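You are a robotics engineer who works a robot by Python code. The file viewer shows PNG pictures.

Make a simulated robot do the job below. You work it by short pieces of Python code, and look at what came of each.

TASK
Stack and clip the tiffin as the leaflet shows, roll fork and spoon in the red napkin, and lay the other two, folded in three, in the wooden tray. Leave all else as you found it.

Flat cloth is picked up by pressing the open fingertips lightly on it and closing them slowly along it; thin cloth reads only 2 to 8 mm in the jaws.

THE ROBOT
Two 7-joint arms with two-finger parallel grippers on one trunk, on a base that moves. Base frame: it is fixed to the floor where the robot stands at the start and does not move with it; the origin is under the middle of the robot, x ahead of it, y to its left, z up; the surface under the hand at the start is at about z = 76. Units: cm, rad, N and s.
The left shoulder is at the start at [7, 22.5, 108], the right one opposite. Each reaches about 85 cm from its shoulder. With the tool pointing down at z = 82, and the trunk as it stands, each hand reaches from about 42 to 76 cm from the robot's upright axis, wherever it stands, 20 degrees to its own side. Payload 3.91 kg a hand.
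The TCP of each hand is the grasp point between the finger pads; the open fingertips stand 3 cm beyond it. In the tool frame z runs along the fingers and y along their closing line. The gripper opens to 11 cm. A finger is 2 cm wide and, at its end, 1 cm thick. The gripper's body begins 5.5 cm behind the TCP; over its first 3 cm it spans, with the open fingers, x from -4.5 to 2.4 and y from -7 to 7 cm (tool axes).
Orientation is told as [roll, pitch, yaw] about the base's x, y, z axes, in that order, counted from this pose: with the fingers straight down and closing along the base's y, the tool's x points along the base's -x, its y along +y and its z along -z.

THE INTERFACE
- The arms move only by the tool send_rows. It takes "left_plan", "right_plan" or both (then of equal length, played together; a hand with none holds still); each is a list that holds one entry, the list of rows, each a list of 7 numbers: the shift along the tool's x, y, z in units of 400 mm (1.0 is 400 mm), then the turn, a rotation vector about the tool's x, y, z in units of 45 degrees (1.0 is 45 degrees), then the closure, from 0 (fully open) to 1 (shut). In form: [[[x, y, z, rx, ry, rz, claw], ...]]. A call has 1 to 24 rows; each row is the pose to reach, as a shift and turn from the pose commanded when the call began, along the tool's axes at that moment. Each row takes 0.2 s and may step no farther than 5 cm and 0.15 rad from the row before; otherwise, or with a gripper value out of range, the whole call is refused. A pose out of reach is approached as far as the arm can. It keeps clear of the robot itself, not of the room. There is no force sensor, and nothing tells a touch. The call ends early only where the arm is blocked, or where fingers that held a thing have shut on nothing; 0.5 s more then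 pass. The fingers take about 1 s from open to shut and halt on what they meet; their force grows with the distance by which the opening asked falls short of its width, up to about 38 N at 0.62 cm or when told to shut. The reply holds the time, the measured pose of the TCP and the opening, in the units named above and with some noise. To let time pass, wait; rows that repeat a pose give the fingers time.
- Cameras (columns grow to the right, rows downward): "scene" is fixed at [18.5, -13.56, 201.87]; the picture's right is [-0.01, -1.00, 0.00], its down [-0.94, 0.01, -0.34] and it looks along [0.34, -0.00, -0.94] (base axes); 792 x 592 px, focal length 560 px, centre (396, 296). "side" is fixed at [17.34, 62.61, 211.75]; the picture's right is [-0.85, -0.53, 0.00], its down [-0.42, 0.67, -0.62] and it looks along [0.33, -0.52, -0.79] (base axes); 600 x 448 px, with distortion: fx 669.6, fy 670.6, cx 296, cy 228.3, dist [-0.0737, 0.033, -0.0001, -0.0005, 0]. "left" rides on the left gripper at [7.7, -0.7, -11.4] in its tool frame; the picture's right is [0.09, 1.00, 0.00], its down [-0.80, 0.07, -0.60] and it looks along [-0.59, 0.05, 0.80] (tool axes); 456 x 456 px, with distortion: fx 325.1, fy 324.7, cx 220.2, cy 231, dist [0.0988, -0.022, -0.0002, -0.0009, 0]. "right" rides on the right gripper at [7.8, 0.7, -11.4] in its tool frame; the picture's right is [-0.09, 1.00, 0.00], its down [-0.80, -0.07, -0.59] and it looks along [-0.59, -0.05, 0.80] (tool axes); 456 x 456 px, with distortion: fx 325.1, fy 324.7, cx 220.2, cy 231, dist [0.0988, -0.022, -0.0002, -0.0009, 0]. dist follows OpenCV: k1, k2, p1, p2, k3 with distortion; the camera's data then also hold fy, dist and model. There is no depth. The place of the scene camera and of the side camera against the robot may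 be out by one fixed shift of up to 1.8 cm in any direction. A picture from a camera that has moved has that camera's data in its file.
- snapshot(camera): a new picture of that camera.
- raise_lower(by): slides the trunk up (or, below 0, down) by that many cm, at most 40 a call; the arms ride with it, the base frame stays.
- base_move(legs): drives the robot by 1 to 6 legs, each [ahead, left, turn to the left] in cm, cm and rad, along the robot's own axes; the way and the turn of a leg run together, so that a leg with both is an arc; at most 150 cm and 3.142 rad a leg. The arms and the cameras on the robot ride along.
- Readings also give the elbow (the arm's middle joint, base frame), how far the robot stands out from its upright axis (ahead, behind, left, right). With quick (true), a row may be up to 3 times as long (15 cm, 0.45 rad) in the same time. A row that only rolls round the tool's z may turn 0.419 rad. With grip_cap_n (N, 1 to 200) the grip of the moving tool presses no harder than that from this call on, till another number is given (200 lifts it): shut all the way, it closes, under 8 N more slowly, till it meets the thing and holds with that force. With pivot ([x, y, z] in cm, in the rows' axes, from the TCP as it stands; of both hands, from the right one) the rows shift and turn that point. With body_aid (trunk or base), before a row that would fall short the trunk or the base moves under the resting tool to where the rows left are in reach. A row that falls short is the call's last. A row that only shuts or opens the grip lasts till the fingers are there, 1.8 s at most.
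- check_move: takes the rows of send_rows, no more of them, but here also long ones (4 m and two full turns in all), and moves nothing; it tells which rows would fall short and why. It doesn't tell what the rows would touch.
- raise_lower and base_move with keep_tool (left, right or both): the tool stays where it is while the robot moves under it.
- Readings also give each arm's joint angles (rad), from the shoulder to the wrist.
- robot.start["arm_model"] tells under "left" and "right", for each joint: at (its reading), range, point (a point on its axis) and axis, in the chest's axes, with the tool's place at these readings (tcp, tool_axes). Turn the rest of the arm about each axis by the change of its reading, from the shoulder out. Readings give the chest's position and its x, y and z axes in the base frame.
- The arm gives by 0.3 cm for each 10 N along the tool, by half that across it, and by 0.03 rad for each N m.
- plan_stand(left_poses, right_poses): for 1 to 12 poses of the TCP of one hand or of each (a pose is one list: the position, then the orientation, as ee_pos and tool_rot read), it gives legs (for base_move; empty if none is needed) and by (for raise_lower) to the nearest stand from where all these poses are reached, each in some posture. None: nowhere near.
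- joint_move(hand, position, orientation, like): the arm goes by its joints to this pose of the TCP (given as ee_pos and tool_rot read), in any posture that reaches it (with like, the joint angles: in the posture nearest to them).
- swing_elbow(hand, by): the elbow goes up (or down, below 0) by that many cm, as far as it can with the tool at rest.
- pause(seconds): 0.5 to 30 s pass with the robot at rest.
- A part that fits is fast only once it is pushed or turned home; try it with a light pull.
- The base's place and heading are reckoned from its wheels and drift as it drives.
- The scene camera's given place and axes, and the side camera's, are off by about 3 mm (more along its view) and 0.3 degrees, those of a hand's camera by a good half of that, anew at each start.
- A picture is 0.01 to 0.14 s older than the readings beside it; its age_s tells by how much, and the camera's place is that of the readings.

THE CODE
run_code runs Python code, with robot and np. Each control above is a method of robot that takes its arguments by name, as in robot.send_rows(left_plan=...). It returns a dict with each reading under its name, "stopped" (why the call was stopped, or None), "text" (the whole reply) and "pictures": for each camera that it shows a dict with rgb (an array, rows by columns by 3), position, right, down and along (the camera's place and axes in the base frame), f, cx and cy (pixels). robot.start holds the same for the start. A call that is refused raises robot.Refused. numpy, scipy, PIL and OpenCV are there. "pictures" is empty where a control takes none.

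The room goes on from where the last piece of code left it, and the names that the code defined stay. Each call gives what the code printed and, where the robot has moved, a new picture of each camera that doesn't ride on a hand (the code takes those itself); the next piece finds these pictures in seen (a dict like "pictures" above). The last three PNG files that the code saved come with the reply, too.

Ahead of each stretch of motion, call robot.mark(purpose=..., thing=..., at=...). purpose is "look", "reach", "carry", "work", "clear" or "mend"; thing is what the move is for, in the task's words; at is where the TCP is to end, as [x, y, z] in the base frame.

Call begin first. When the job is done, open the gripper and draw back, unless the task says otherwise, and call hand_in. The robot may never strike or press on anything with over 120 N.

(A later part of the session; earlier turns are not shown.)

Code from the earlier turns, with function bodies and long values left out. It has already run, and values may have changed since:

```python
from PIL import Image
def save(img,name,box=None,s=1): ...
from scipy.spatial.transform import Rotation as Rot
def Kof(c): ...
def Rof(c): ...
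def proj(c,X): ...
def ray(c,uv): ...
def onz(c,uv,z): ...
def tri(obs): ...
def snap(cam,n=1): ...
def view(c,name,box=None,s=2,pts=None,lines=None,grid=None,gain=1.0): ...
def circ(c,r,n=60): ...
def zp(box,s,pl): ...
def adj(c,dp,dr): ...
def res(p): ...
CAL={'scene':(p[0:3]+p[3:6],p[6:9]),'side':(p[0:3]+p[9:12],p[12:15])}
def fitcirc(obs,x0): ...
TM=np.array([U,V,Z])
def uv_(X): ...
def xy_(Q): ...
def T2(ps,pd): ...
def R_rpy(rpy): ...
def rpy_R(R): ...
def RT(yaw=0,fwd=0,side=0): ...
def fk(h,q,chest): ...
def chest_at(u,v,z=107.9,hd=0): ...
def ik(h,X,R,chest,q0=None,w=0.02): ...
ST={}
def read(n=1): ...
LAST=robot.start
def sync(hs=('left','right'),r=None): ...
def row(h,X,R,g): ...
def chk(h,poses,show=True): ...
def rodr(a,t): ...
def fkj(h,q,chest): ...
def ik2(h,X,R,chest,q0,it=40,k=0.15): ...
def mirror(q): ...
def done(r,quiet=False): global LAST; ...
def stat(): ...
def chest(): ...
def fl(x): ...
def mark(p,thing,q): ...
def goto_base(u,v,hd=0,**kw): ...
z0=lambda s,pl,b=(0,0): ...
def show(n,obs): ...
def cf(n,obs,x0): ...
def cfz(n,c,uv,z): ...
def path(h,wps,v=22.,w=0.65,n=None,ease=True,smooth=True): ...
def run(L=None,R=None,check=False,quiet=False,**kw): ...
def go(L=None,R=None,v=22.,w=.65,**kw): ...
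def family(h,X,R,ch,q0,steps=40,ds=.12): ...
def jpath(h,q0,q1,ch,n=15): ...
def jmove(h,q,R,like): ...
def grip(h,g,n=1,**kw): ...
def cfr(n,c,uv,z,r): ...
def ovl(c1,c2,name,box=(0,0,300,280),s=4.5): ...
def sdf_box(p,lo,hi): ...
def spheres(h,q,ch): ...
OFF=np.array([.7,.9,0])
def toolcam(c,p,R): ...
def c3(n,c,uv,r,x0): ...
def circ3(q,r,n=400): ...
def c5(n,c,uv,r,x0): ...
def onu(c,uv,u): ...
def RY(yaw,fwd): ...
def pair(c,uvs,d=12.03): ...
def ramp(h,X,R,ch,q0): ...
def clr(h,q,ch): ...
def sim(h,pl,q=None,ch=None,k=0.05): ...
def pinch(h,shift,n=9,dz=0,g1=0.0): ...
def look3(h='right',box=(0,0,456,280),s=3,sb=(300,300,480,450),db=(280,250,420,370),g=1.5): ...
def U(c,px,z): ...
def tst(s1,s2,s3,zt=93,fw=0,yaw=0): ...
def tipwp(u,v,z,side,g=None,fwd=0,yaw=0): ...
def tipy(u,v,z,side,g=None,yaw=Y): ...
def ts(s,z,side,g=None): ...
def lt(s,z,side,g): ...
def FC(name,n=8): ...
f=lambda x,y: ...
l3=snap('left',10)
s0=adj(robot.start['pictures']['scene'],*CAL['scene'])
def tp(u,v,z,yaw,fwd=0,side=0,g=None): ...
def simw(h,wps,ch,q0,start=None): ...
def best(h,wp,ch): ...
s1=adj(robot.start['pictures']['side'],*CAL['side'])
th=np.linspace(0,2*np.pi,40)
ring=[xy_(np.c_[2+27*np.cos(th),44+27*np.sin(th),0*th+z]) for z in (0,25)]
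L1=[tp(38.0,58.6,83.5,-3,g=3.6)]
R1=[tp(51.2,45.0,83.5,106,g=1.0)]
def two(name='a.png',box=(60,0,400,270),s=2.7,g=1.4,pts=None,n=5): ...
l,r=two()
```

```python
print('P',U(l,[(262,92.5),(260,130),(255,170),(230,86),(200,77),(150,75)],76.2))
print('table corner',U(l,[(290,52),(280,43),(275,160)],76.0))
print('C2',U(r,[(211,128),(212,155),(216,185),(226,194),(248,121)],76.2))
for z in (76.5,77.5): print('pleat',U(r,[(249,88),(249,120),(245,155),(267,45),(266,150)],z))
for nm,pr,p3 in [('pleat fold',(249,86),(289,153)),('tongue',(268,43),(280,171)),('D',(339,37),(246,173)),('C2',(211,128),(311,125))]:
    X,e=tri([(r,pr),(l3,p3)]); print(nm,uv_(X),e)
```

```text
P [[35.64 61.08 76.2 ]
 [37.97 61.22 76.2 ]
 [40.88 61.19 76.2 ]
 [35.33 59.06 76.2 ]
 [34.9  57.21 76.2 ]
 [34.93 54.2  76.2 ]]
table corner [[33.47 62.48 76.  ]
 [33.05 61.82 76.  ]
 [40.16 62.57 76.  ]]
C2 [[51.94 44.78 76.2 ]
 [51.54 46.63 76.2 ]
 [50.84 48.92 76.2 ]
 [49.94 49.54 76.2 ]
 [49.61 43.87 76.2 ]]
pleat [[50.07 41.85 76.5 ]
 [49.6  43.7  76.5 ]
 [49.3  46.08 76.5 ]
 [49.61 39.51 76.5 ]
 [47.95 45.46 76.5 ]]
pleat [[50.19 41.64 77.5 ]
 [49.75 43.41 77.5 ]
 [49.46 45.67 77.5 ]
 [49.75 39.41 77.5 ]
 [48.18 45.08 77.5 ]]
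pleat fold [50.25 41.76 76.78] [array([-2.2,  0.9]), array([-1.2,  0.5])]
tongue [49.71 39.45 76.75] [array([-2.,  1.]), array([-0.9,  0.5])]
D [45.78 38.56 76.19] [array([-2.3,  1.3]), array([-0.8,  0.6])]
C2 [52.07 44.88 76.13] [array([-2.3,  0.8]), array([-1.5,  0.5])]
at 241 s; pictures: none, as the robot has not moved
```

```python
C2=np.array([51.94,44.78]); e1=np.array([-.25,.968]); e2=np.array([-.968,-.25]); yR=104.5
def c2(d,z,g): 
    p=C2+1.45*e1+d*e2; return tp(p[0],p[1],z,yR,g=g)
mark('reach','orange napkin',c2(2.05,75.9,3.3)[0])
go(L=[tp(36.8,58.3,78,-2),tp(36.8,58.3,76.6,-2)],R=[c2(.5,78.5,1.0),c2(.5,76.25,1.0)],v=12,quiet=True)
W=lambda w:(xy_(w[0]),w[1],w[2])
Rp=[W(c2(.9,76.25,1.8)),W(c2(1.5,76.25,2.7)),W(c2(2.05,76.25,3.3)),W(c2(2.05,76.25,3.3)),W(c2(2.05,75.9,3.3))]
Lp=[W(tp(36.8,58.3,z,-2,g=3.6)) for z in (76.4,76.2,76.0,75.9,75.9)]
run(Lp,Rp)
l,r=two()
```

```text
left uv [36.85 58.09 79.18] z [ 0.  0. -1.] x [-1.    0.04 -0.  ] open 3.54 q [ 0.59  0.59 -1.41  1.41 -0.91 -0.68  2.05] elb [ 23.58  81.29 119.  ]
right uv [49.59 45.62 79.12] z [ 0. -0. -1.] x [ 0.25 -0.97  0.  ] open 3.3 q [ 0.53 -0.15 -0.7   0.61 -0.48 -1.07 -0.73] elb [ 24.92  26.84 115.8 ]
base [ 1.75 44.06] hd -0.2 chest z 140.43 t 245.4
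 err left [ 0.05 -0.21  0.28] [ 0.11 -0.18 -0.04]
 err right [ 0.   -0.05  0.22] [-0.17 -0.04  0.14]
at 245 s; pictures: scene, side, a.png
```

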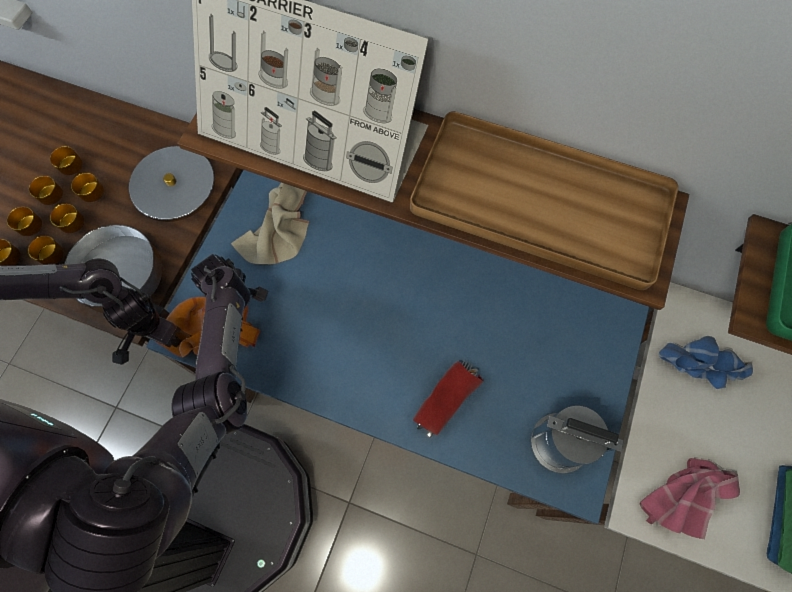

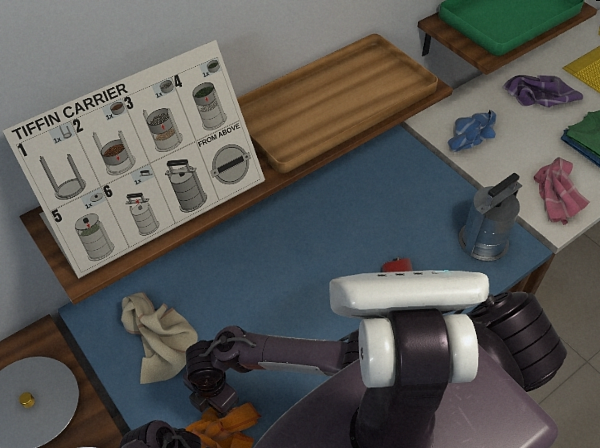

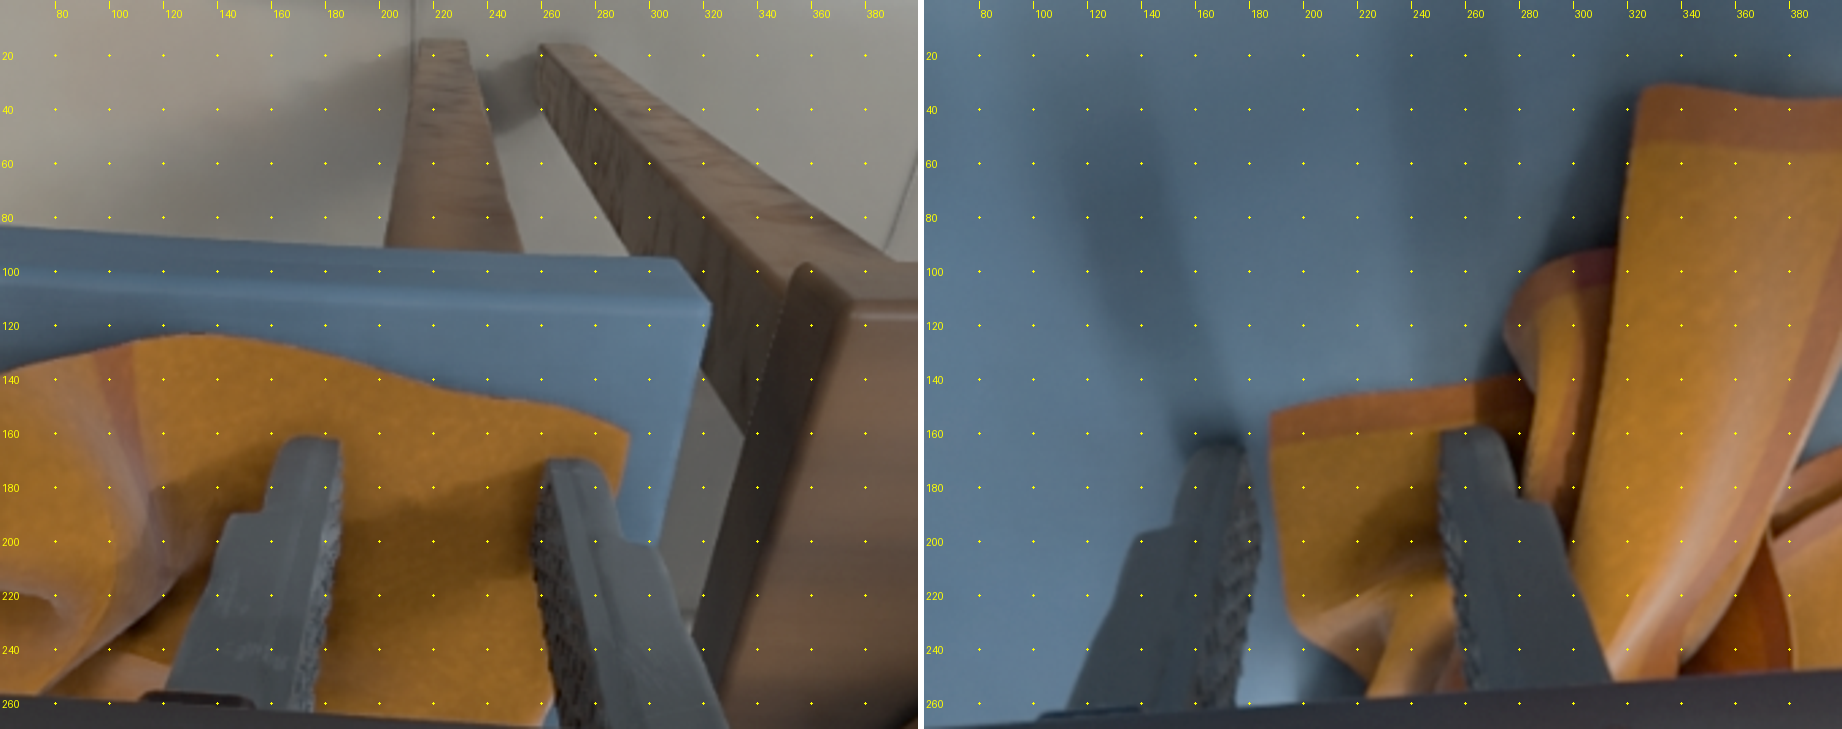

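```python
run(pinch('left',[0,-0.3,0],n=5),pinch('right',[*(1.3*e2),0],n=5))
l,r=two()
```

```text
left uv [36.94 57.76 79.18] z [ 0. -0. -1.] x [-1.    0.04 -0.  ] open 0.16 q [ 0.59  0.58 -1.41  1.4  -0.92 -0.68  2.05] elb [ 23.69  81.01 118.8 ]
right uv [48.27 45.23 79.12] z [-0. -0. -1.] x [ 0.25 -0.97  0.  ] open 0.19 q [ 0.47 -0.11 -0.7   0.72 -0.51 -1.1  -0.69] elb [ 23.55  25.67 114.7 ]
base [ 1.76 44.06] hd -0.2 chest z 140.42 t 247.6
 err left [ 0.14 -0.24  0.28] [-0.   -0.11 -0.27]
 err right [-0.07 -0.11  0.22] [-0.03  0.11 -0.15]
at 248 s; pictures: scene, side, a.png
```

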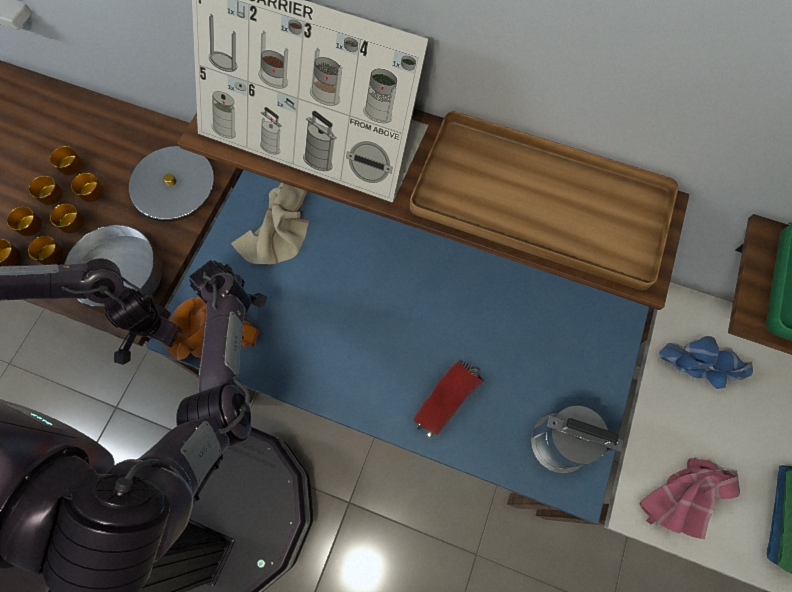

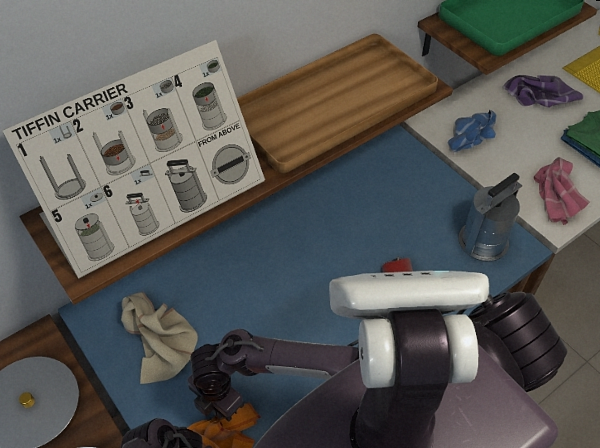

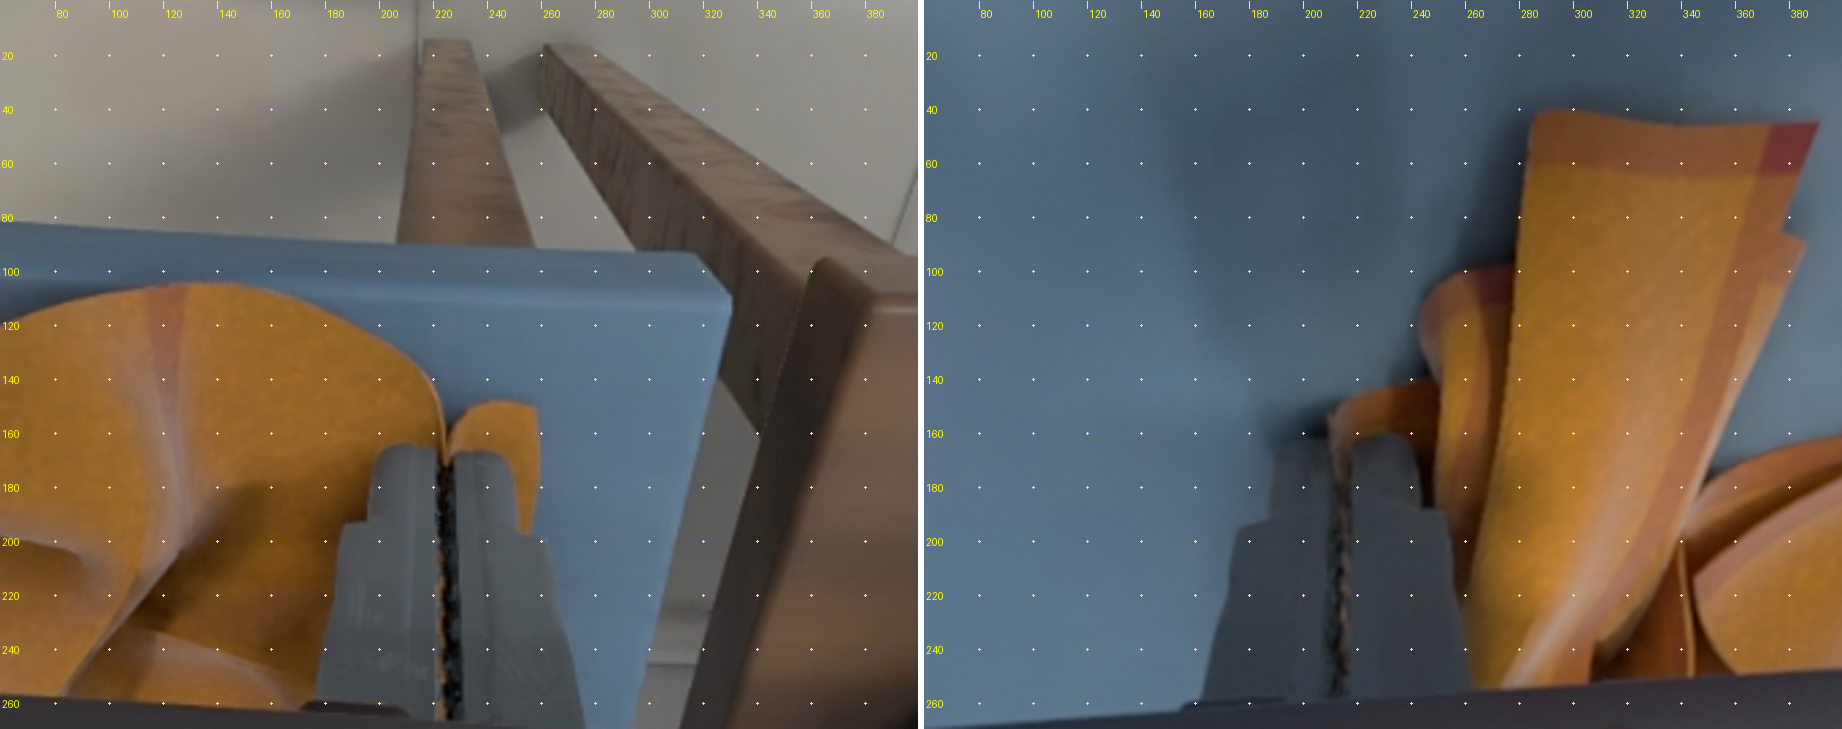

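```python
mark('work','orange napkin',[42,40,110])
Lw=[tp(37.6,57.6,79,-8),tp(40,56,85,-38),tp(43,54,96,-75,0,-15),tp(42,52.5,107,-90,0,-30)]
Rw=[tp(50,44.5,78.5,103),tp(51,41,83,100),tp(47,32,95,92,0,15),tp(42,27.5,107,90,0,30)]
r_=go(L=Lw,R=Rw,check=True)
if 'every row' in r_['text']:
    go(L=Lw,R=Rw,v=20,w=.7)
    l,r=two(box=(0,0,456,270),s=2)
    sc=FC('scene',6); view(sc,'b.png',(60,200,340,420),4,gain=1.6,grid=20)
```

```text
15 rows: every row is in reach
left uv [ 42.07  53.7  109.62] z [ 0.   -0.5  -0.87] x [-0.    0.87 -0.5 ] open 0.16 q [ 1.04  0.99 -1.22  2.06 -1.17 -0.    0.96] elb [ 24.85  90.24 132.  ]
right uv [ 41.96  25.91 109.53] z [-0.    0.5  -0.87] x [ 0.   -0.87 -0.5 ] open 0.19 q [ 0.98  1.18 -1.15  2.04 -1.19  0.13  0.78] elb [ 19.74  -5.91 133.9 ]
base [ 1.76 44.06] hd -0.2 chest z 140.39 t 253.3
 err left [ 0.07 -0.3   0.02] [-0.08 -0.    0.06]
 err right [-0.04 -0.09 -0.07] [0.02 0.1  0.2 ]
at 254 s; pictures: scene, side, a.png, b.png
```

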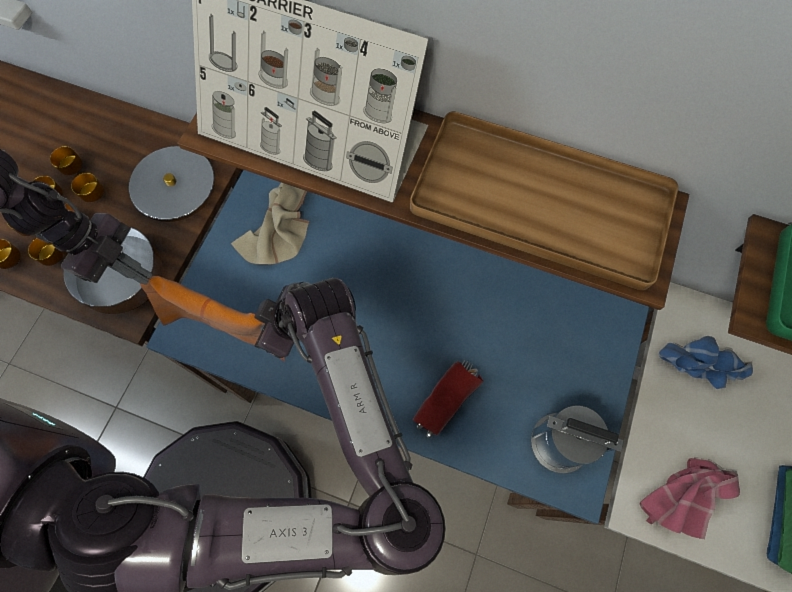

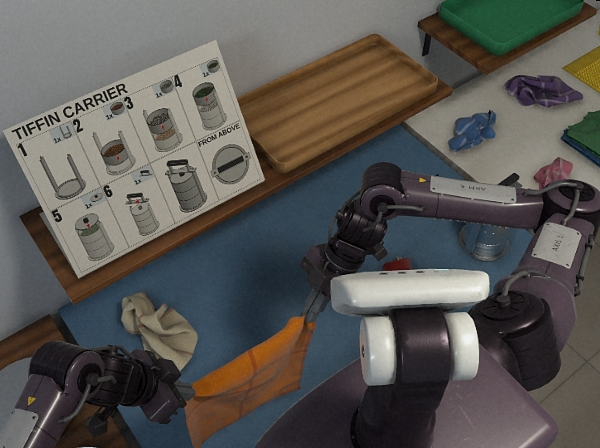

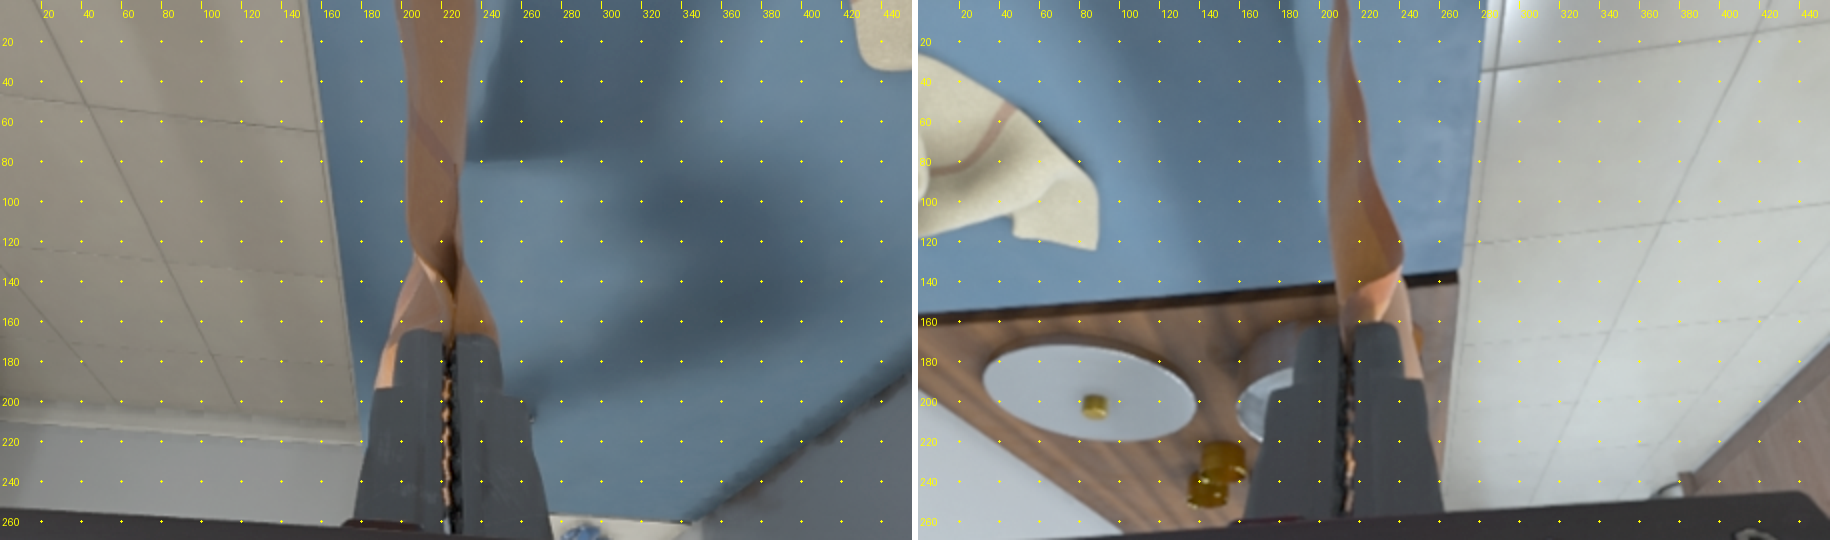

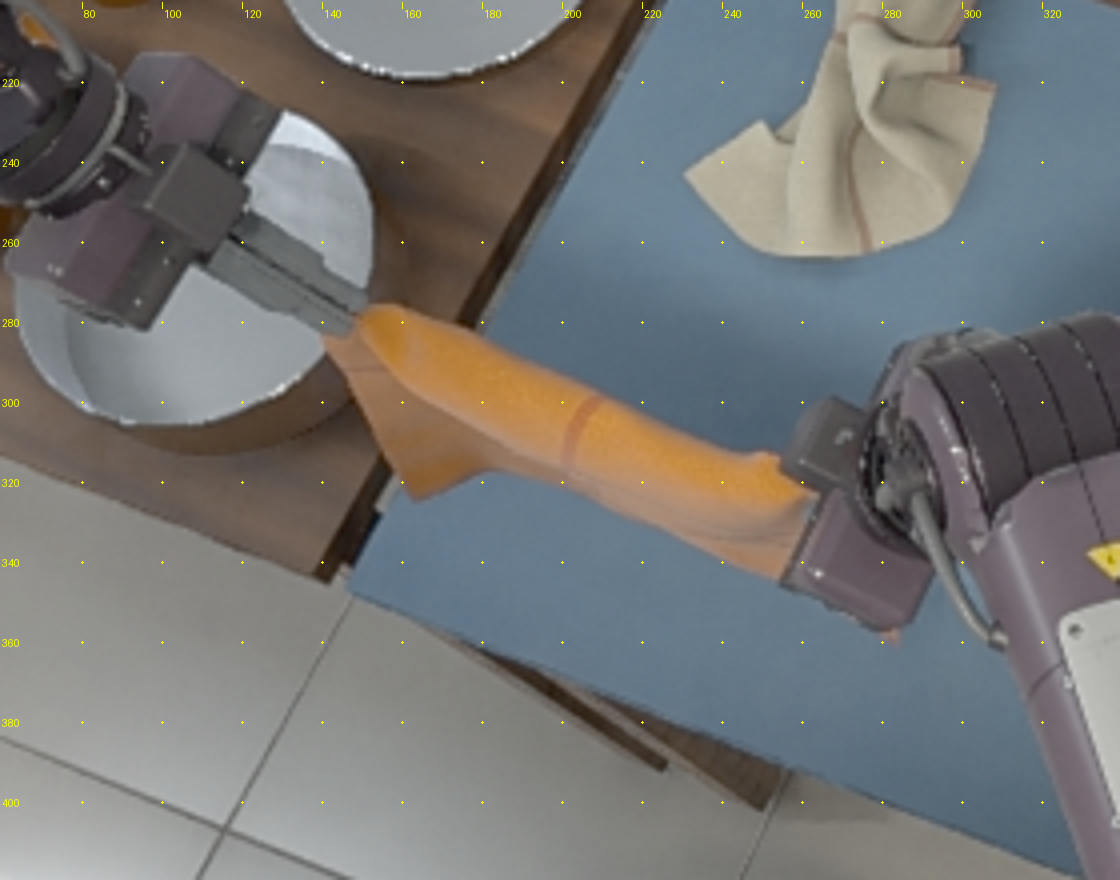

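```python
sd=FC('side',10); sc=FC('scene',10)
tL=uv_(LAST['left_ee_pos'])+3*uv_(ST['left']['R'][:,2]); tR=uv_(LAST['right_ee_pos'])+3*uv_(ST['right']['R'][:,2]); print(tL,tR)
view(sd,'a.png',(170,290,340,448),7,gain=1.8,grid=10,pts=xy_([tL,tR]))
view(sc,'b.png',(130,260,300,380),8,gain=1.8,grid=10,pts=xy_([tL,tR]))
```

```text
[ 42.07  52.2  107.02] [ 41.96  27.41 106.93]
at 254 s; pictures: a.png, b.png
```

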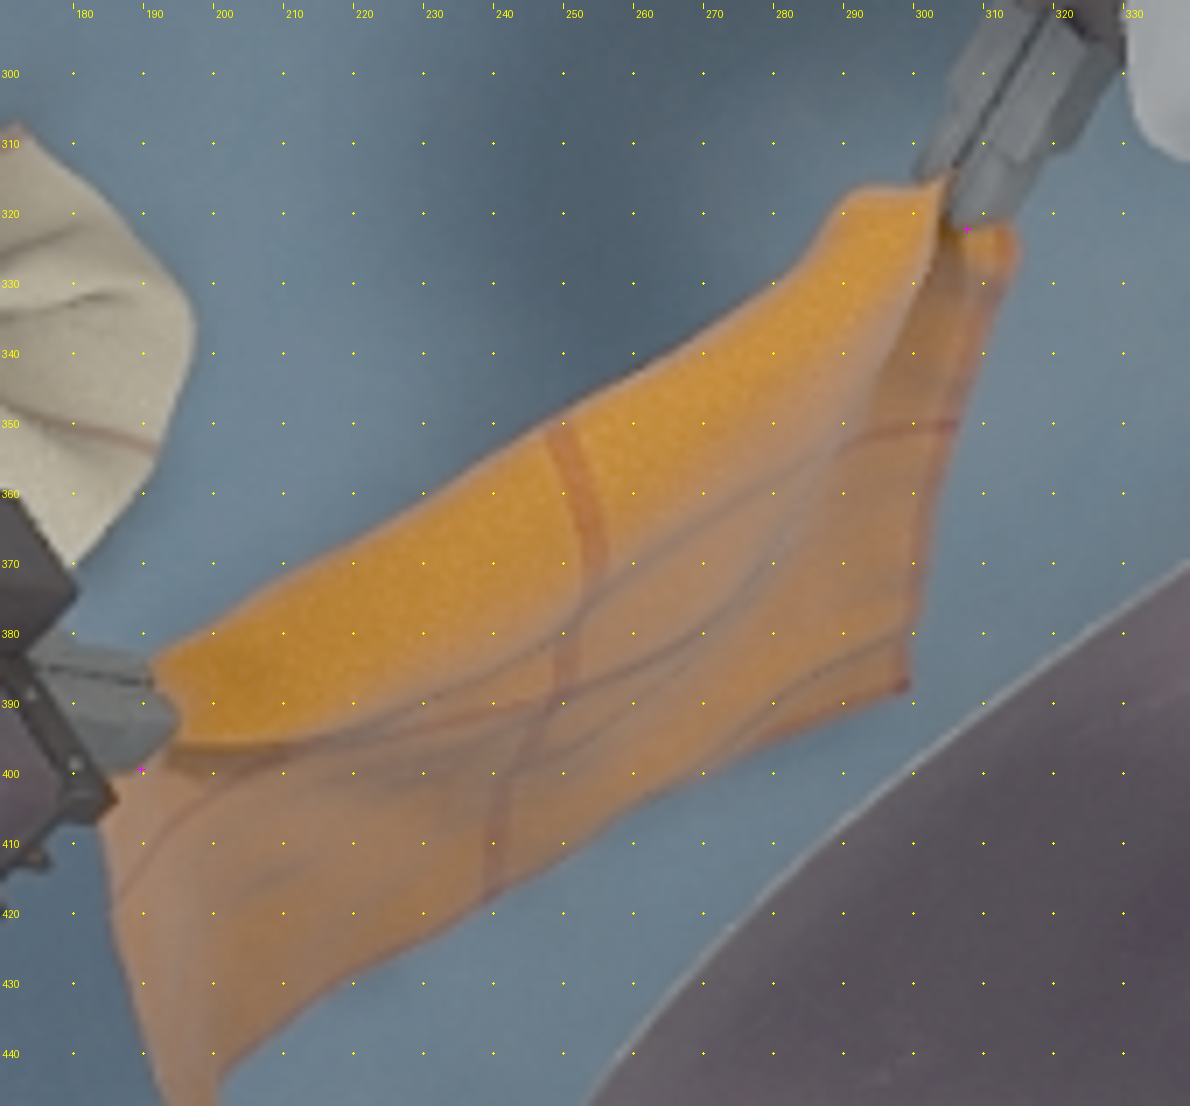

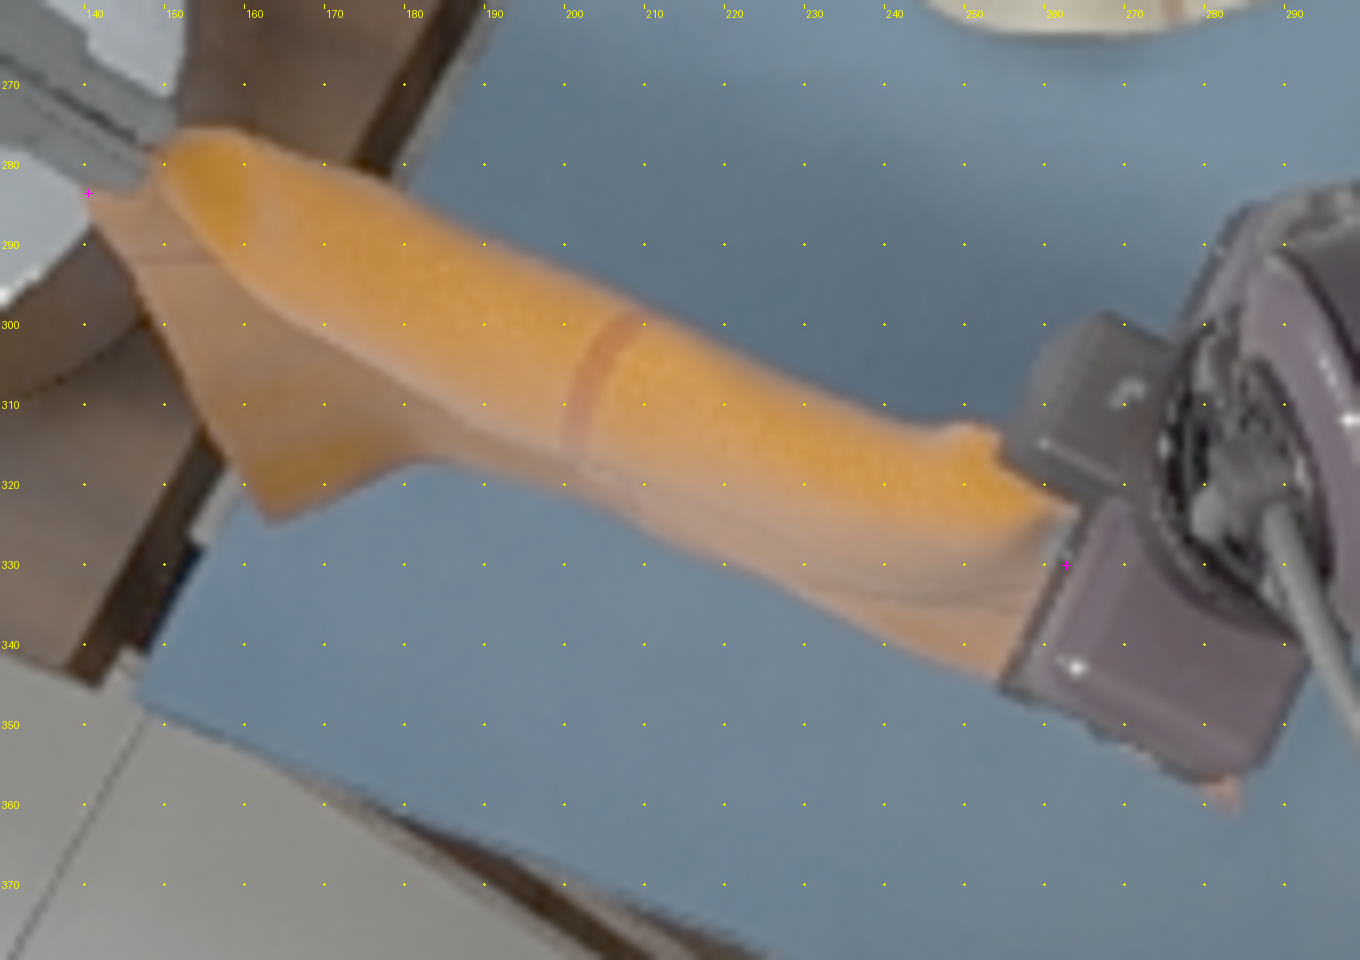

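```python
XL,e=tri([(sc,(147.5,279)),(sd,(191.5,389.5))]); print(uv_(XL),e,tL-uv_(XL))
print(tR-U(sd,[(304,318.5)],106.9)[0])
dO=np.array([-1.25,0.85,0]); OFF=OFF+dO
for c in (sc,sd): c['position']=c['position']+xy_(dO)
for nm,p1,p2 in [('D',(284,361),(299.5,387.5)),('top mid',(208.5,298),(249,349.5))]:
    X,e=tri([(sc,p1),(sd,p2)]); print(nm,uv_(X),e)
def onU(c,px,u):
    out=[]
    for p in px:
        v=uv_(ray(c,np.array(p,float))[0]); o=uv_(c['position']); out.append(o+v*(u-o[0])/v[0])
    return np.array(out)
for u in (40,41,42): print(u,onU(sd,[(299.5,387.5),(239,418),(305.5,350),(314,323)],u),onU(sc,[(163.5,325)],u))
```

```text
[ 43.18  51.11 107.6 ] [array([-0. ,  0.2]), array([-0.2, -0.1])] [-1.11  1.1  -0.58]
[-1.05 -0.04  0.03]
D [41.03 29.68 80.57] [array([ 0. , -0.2]), array([0.2, 0.1])]
top mid [ 42.55  39.92 107.29] [array([-0. ,  0.7]), array([-0.6, -0.5])]
40 [[ 40.    30.52  83.54]
 [ 40.    45.14  88.94]
 [ 40.    29.18  98.49]
 [ 40.    27.37 106.77]] [[40.   63.   72.53]]
41 [[ 41.    29.75  80.77]
 [ 41.    44.69  86.29]
 [ 41.    28.38  96.04]
 [ 41.    26.53 104.49]] [[41.   66.78 65.2 ]]
42 [[ 42.    28.98  77.99]
 [ 42.    44.23  83.63]
 [ 42.    27.58  93.59]
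 [ 42.    25.69 102.22]] [[42.   70.55 57.87]]
at 254 s; pictures: none, as the robot has not moved
```

```python
OFF=OFF-np.array([0,.35,0])
def gp(h,u,z,fwd,side,vc=39.5,half=13.1,g=None):
    "pose whose grip point (1 cm up the fingers) is at vc+-half; u,z are of the tips"
    sg=1 if h=='left' else -1
    R=RT(-90*sg,fwd,-sg*side); zt=uv_(R[:,2])
    tip=np.array([u,vc+sg*half+zt[1],z]); return (tip-3*zt,R,g)
Rw=[gp('right',36,104.5,0,30),gp('right',37,102.3,0,28),gp('right',43,99,3,22),gp('right',51,93.5,12,12),gp('right',57,88.5,22,4),gp('right',61,85,28,0)]
Lw=[gp('left',36,102.8,0,30),gp('left',37,100.4,0,28),gp('left',42.5,97.3,3,22),gp('left',50,92.3,12,12),gp('left',55.5,88,22,4),gp('left',59,85,28,0)]
r_=go(L=Lw,R=Rw,check=True)
if 'every row' in r_['text']:
    go(L=Lw,R=Rw,v=13)
    l,r=two(box=(0,0,456,270),s=2)
    sd=FC('side',8); sc=FC('scene',8); view(sd,'b.png',(130,290,340,448),6,gain=1.7,grid=10); view(sc,'c.png',(130,230,340,400),6,gain=1.7,grid=10)
```

```text
10 rows: every row is in reach
left uv [57.68 52.41 87.75] z [ 0.47  0.   -0.88] x [-0.  1. -0.] open 0.16 q [ 0.95  0.42 -1.63  1.26 -0.59 -0.72  0.48] elb [ 31.8   76.63 124.1 ]
right uv [59.63 26.39 87.64] z [ 0.47  0.   -0.88] x [ 0. -1. -0.] open 0.19 q [ 0.91  0.58 -1.53  1.25 -0.54 -0.61  0.29] elb [ 29.09   6.27 124.4 ]
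base [ 1.76 44.06] hd -0.2 chest z 140.4 t 258.6
 err left [ 0.08 -0.19  0.1 ] [ 0.   -0.02  0.06]
 err right [ 0.04 -0.01 -0.01] [0.11 0.1  0.15]
at 259 s; pictures: scene, side, a.png, b.png, c.png
```

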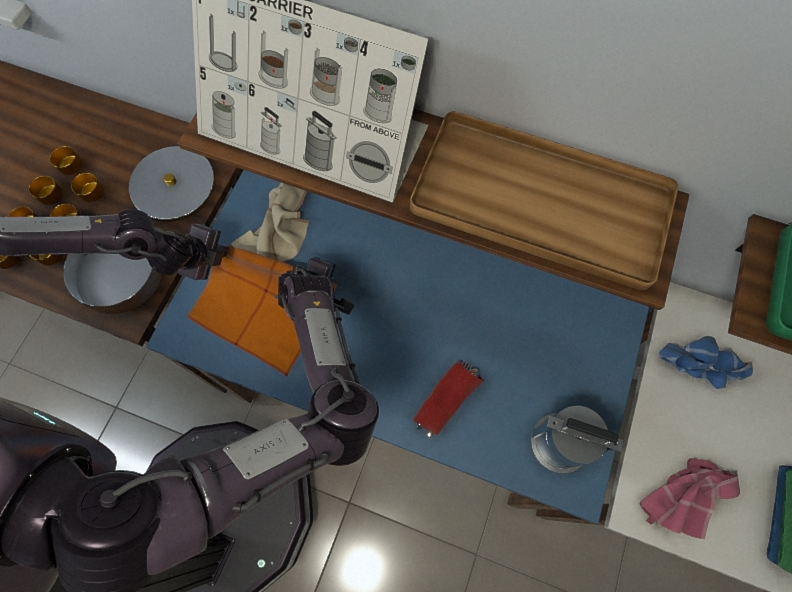

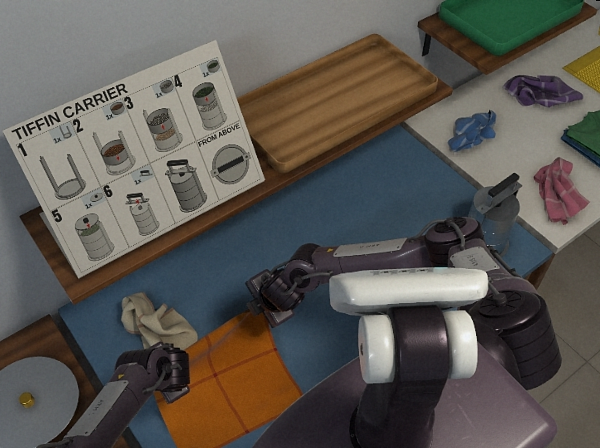

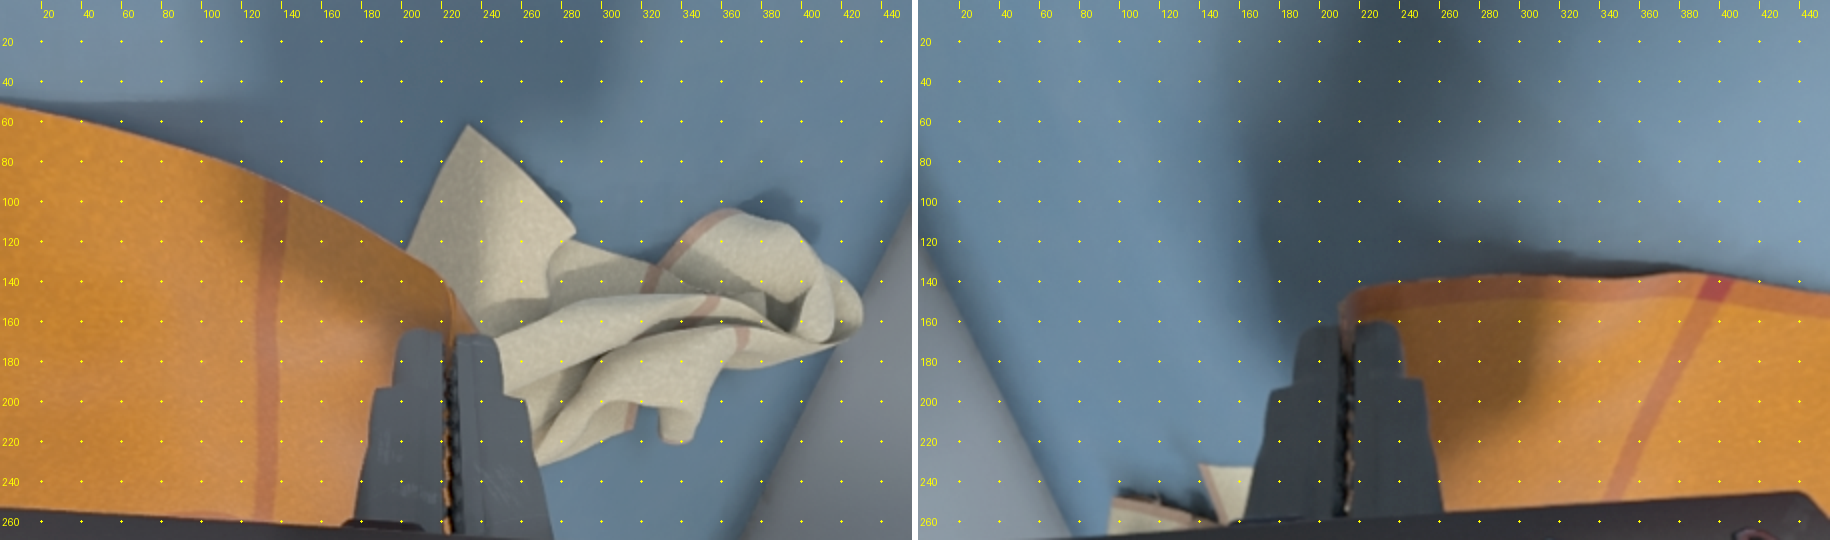

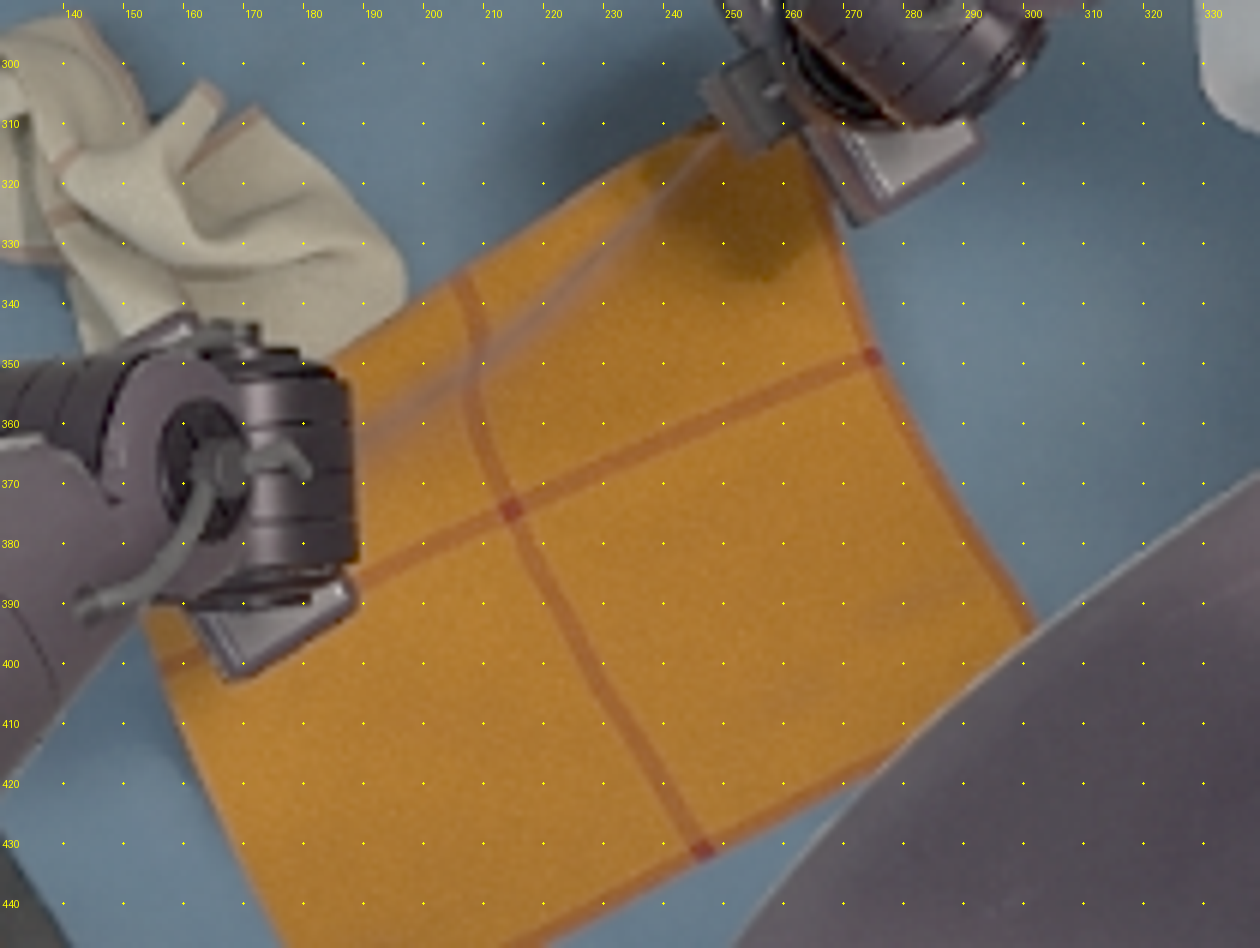

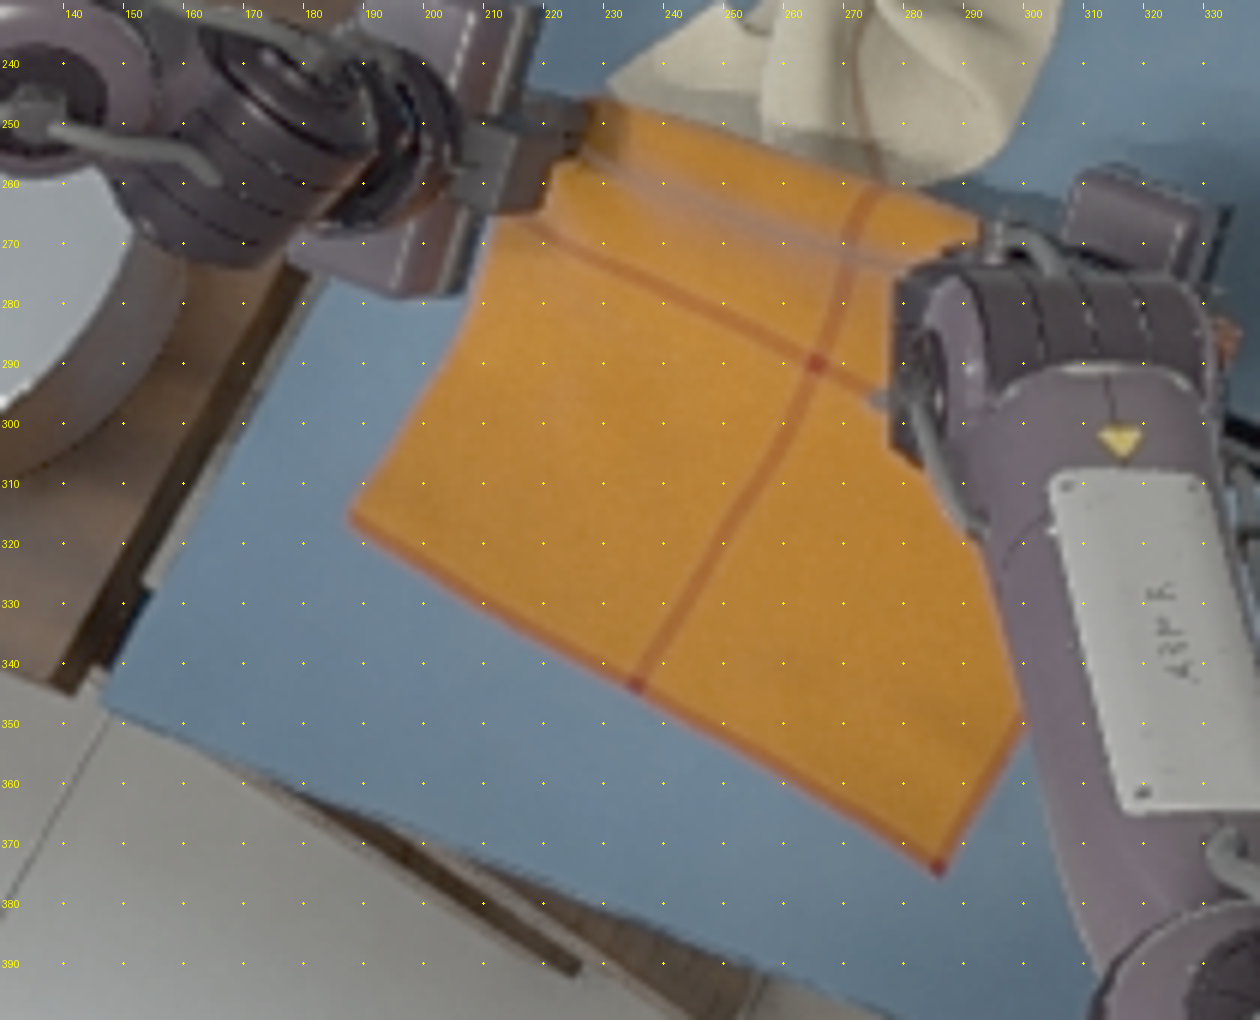

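```python
CR_l=l; CR_r=r
print('C1,mid,D',U(sc,[(187,316),(235.5,343.5),(286,376)],76.2))
X,e=tri([(sc,(265.5,290)),(sd,(214.7,374.3))]); print('centre',uv_(X),e)
X,e=tri([(sc,(235.5,343.5)),(sd,(246.5,431))]); print('bottom mid',uv_(X),e)
X,e=tri([(r,(398,142)),(sd,(274.7,348.7))]); print('right mid',uv_(X),e)
X,e=tri([(l,(137,90)),(sd,(156,400.5))]); print('left mid',uv_(X),e)
X,e=tri([(sc,(275,260)),(sd,(206,335))]); print('top mid',uv_(X),e)
print('cream A: hand',U(l,[(233,61)],76.2),'scene',U(sc,[(230.5,243)],76.2),' B: hand',U(r,[(140,231)],76.2),'scene',U(sc,[(308.5,221)],76.2))
```

```text
C1,mid,D [[43.45 56.63 76.2 ]
 [41.46 42.85 76.2 ]
 [38.63 28.63 76.2 ]]
centre [55.67 41.5  77.71] [array([ 0. , -0.1]), array([0.1, 0.1])]
bottom mid [41.5  42.91 76.08] [array([ 0. , -0.1]), array([0.1, 0.1])]
right mid [53.79 26.97 76.1 ] [array([ 3.9, -1.8]), array([-0.8, -0.4])]
left mid [57.1  55.2  79.33] [array([3.5, 3.6]), array([-0.2,  1.1])]
top mid [60.76 39.55 85.94] [array([-0. ,  0.3]), array([-0.2, -0.2])]
cream A: hand [[64.49 56.17 76.2 ]] scene [[64.32 55.57 76.2 ]]  B: hand [[77.56 40.05 76.2 ]] scene [[76.84 39.88 76.2 ]]
at 259 s; pictures: none, as the robot has not moved
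```

```python
class Fr:
    def __init__(s,o,ang): s.o=np.array(o,float); s.a=ang; a=np.radians(ang); s.n=np.array([np.cos(a),np.sin(a)]); s.t=np.array([-np.sin(a),np.cos(a)])
    def xy(s,p): p=np.atleast_2d(p); d=p[:,:2]-s.o; return np.c_[d@s.n,d@s.t,p[:,2]]
    def uv(s,x,y,z): return np.r_[s.o+x*s.n+y*s.t,z]
    def w(s,h,x,y,z,fwd=0,side=0,g=None,yaw=None):
        sg=1 if h=='left' else -1
        R=TM.T@Rot.from_euler('z',s.a,degrees=True).as_matrix()@TM@RT(-90*sg if yaw is None else yaw,fwd,-sg*side)
        return (s.uv(x,y,z)-3*uv_(R[:,2]),R,g)
fr=Fr((41.05,42.6),-9.3)
def tips(h): return uv_(LAST[h+'_ee_pos'])+3*uv_(R_rpy(LAST[h+'_tool_rot'])[:,2])
print(fr.xy(tips('left')),fr.xy(tips('right')))
Lw=[fr.w('left',x,12.7,z,f) for x,z,f in [(17.2,82.8,30),(17.4,80.6,32),(16.4,78.8,34),(15.2,77.7,35)]]
Rw=[fr.w('right',x,-12.6,z,f) for x,z,f in [(21.8,83.3,30),(18,82.6,32),(13.5,80.6,34),(10.7,77.7,35)]]
mark('work','orange napkin',Rw[-1][0])
go(L=Lw,R=Rw,v=9)
def fixed2(sb=(150,220,340,390),db=(130,290,340,448),pts=None,lines=None):
    sd=FC('side',8); sc=FC('scene',8); view(sd,'b.png',db,6,gain=1.7,grid=10,pts=pts,lines=lines); view(sc,'c.png',sb,6,gain=1.7,grid=10,pts=pts,lines=lines); return sc,sd
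l,r=two(box=(0,0,456,270),s=2); sc,sd=fixed2()
```

```text
[[16.21 12.6  85.1 ]] [[ 22.34 -12.76  84.99]]
left uv [56.46 52.78 80.19] z [ 0.57 -0.09 -0.82] x [0.16 0.99 0.  ] open 0.16 q [ 0.86  0.36 -1.85  1.07 -0.14 -0.57  0.22] elb [ 30.29  74.98 121.4 ]
right uv [47.91 28.67 80.19] z [ 0.56 -0.09 -0.82] x [-0.16 -0.99 -0.  ] open 0.19 q [ 0.74  0.57 -1.81  1.38 -0.03 -0.89  0.36] elb [ 25.85   6.62 120.7 ]
base [ 1.76 44.06] hd -0.2 chest z 140.47 t 261.4
 err left [ 0.06 -0.18  0.03] [ 0.26 -0.17  0.14]
 err right [ 0.04 -0.05  0.03] [ 0.15  0.2  -0.18]
at 262 s; pictures: scene, side, a.png, b.png, c.png
```

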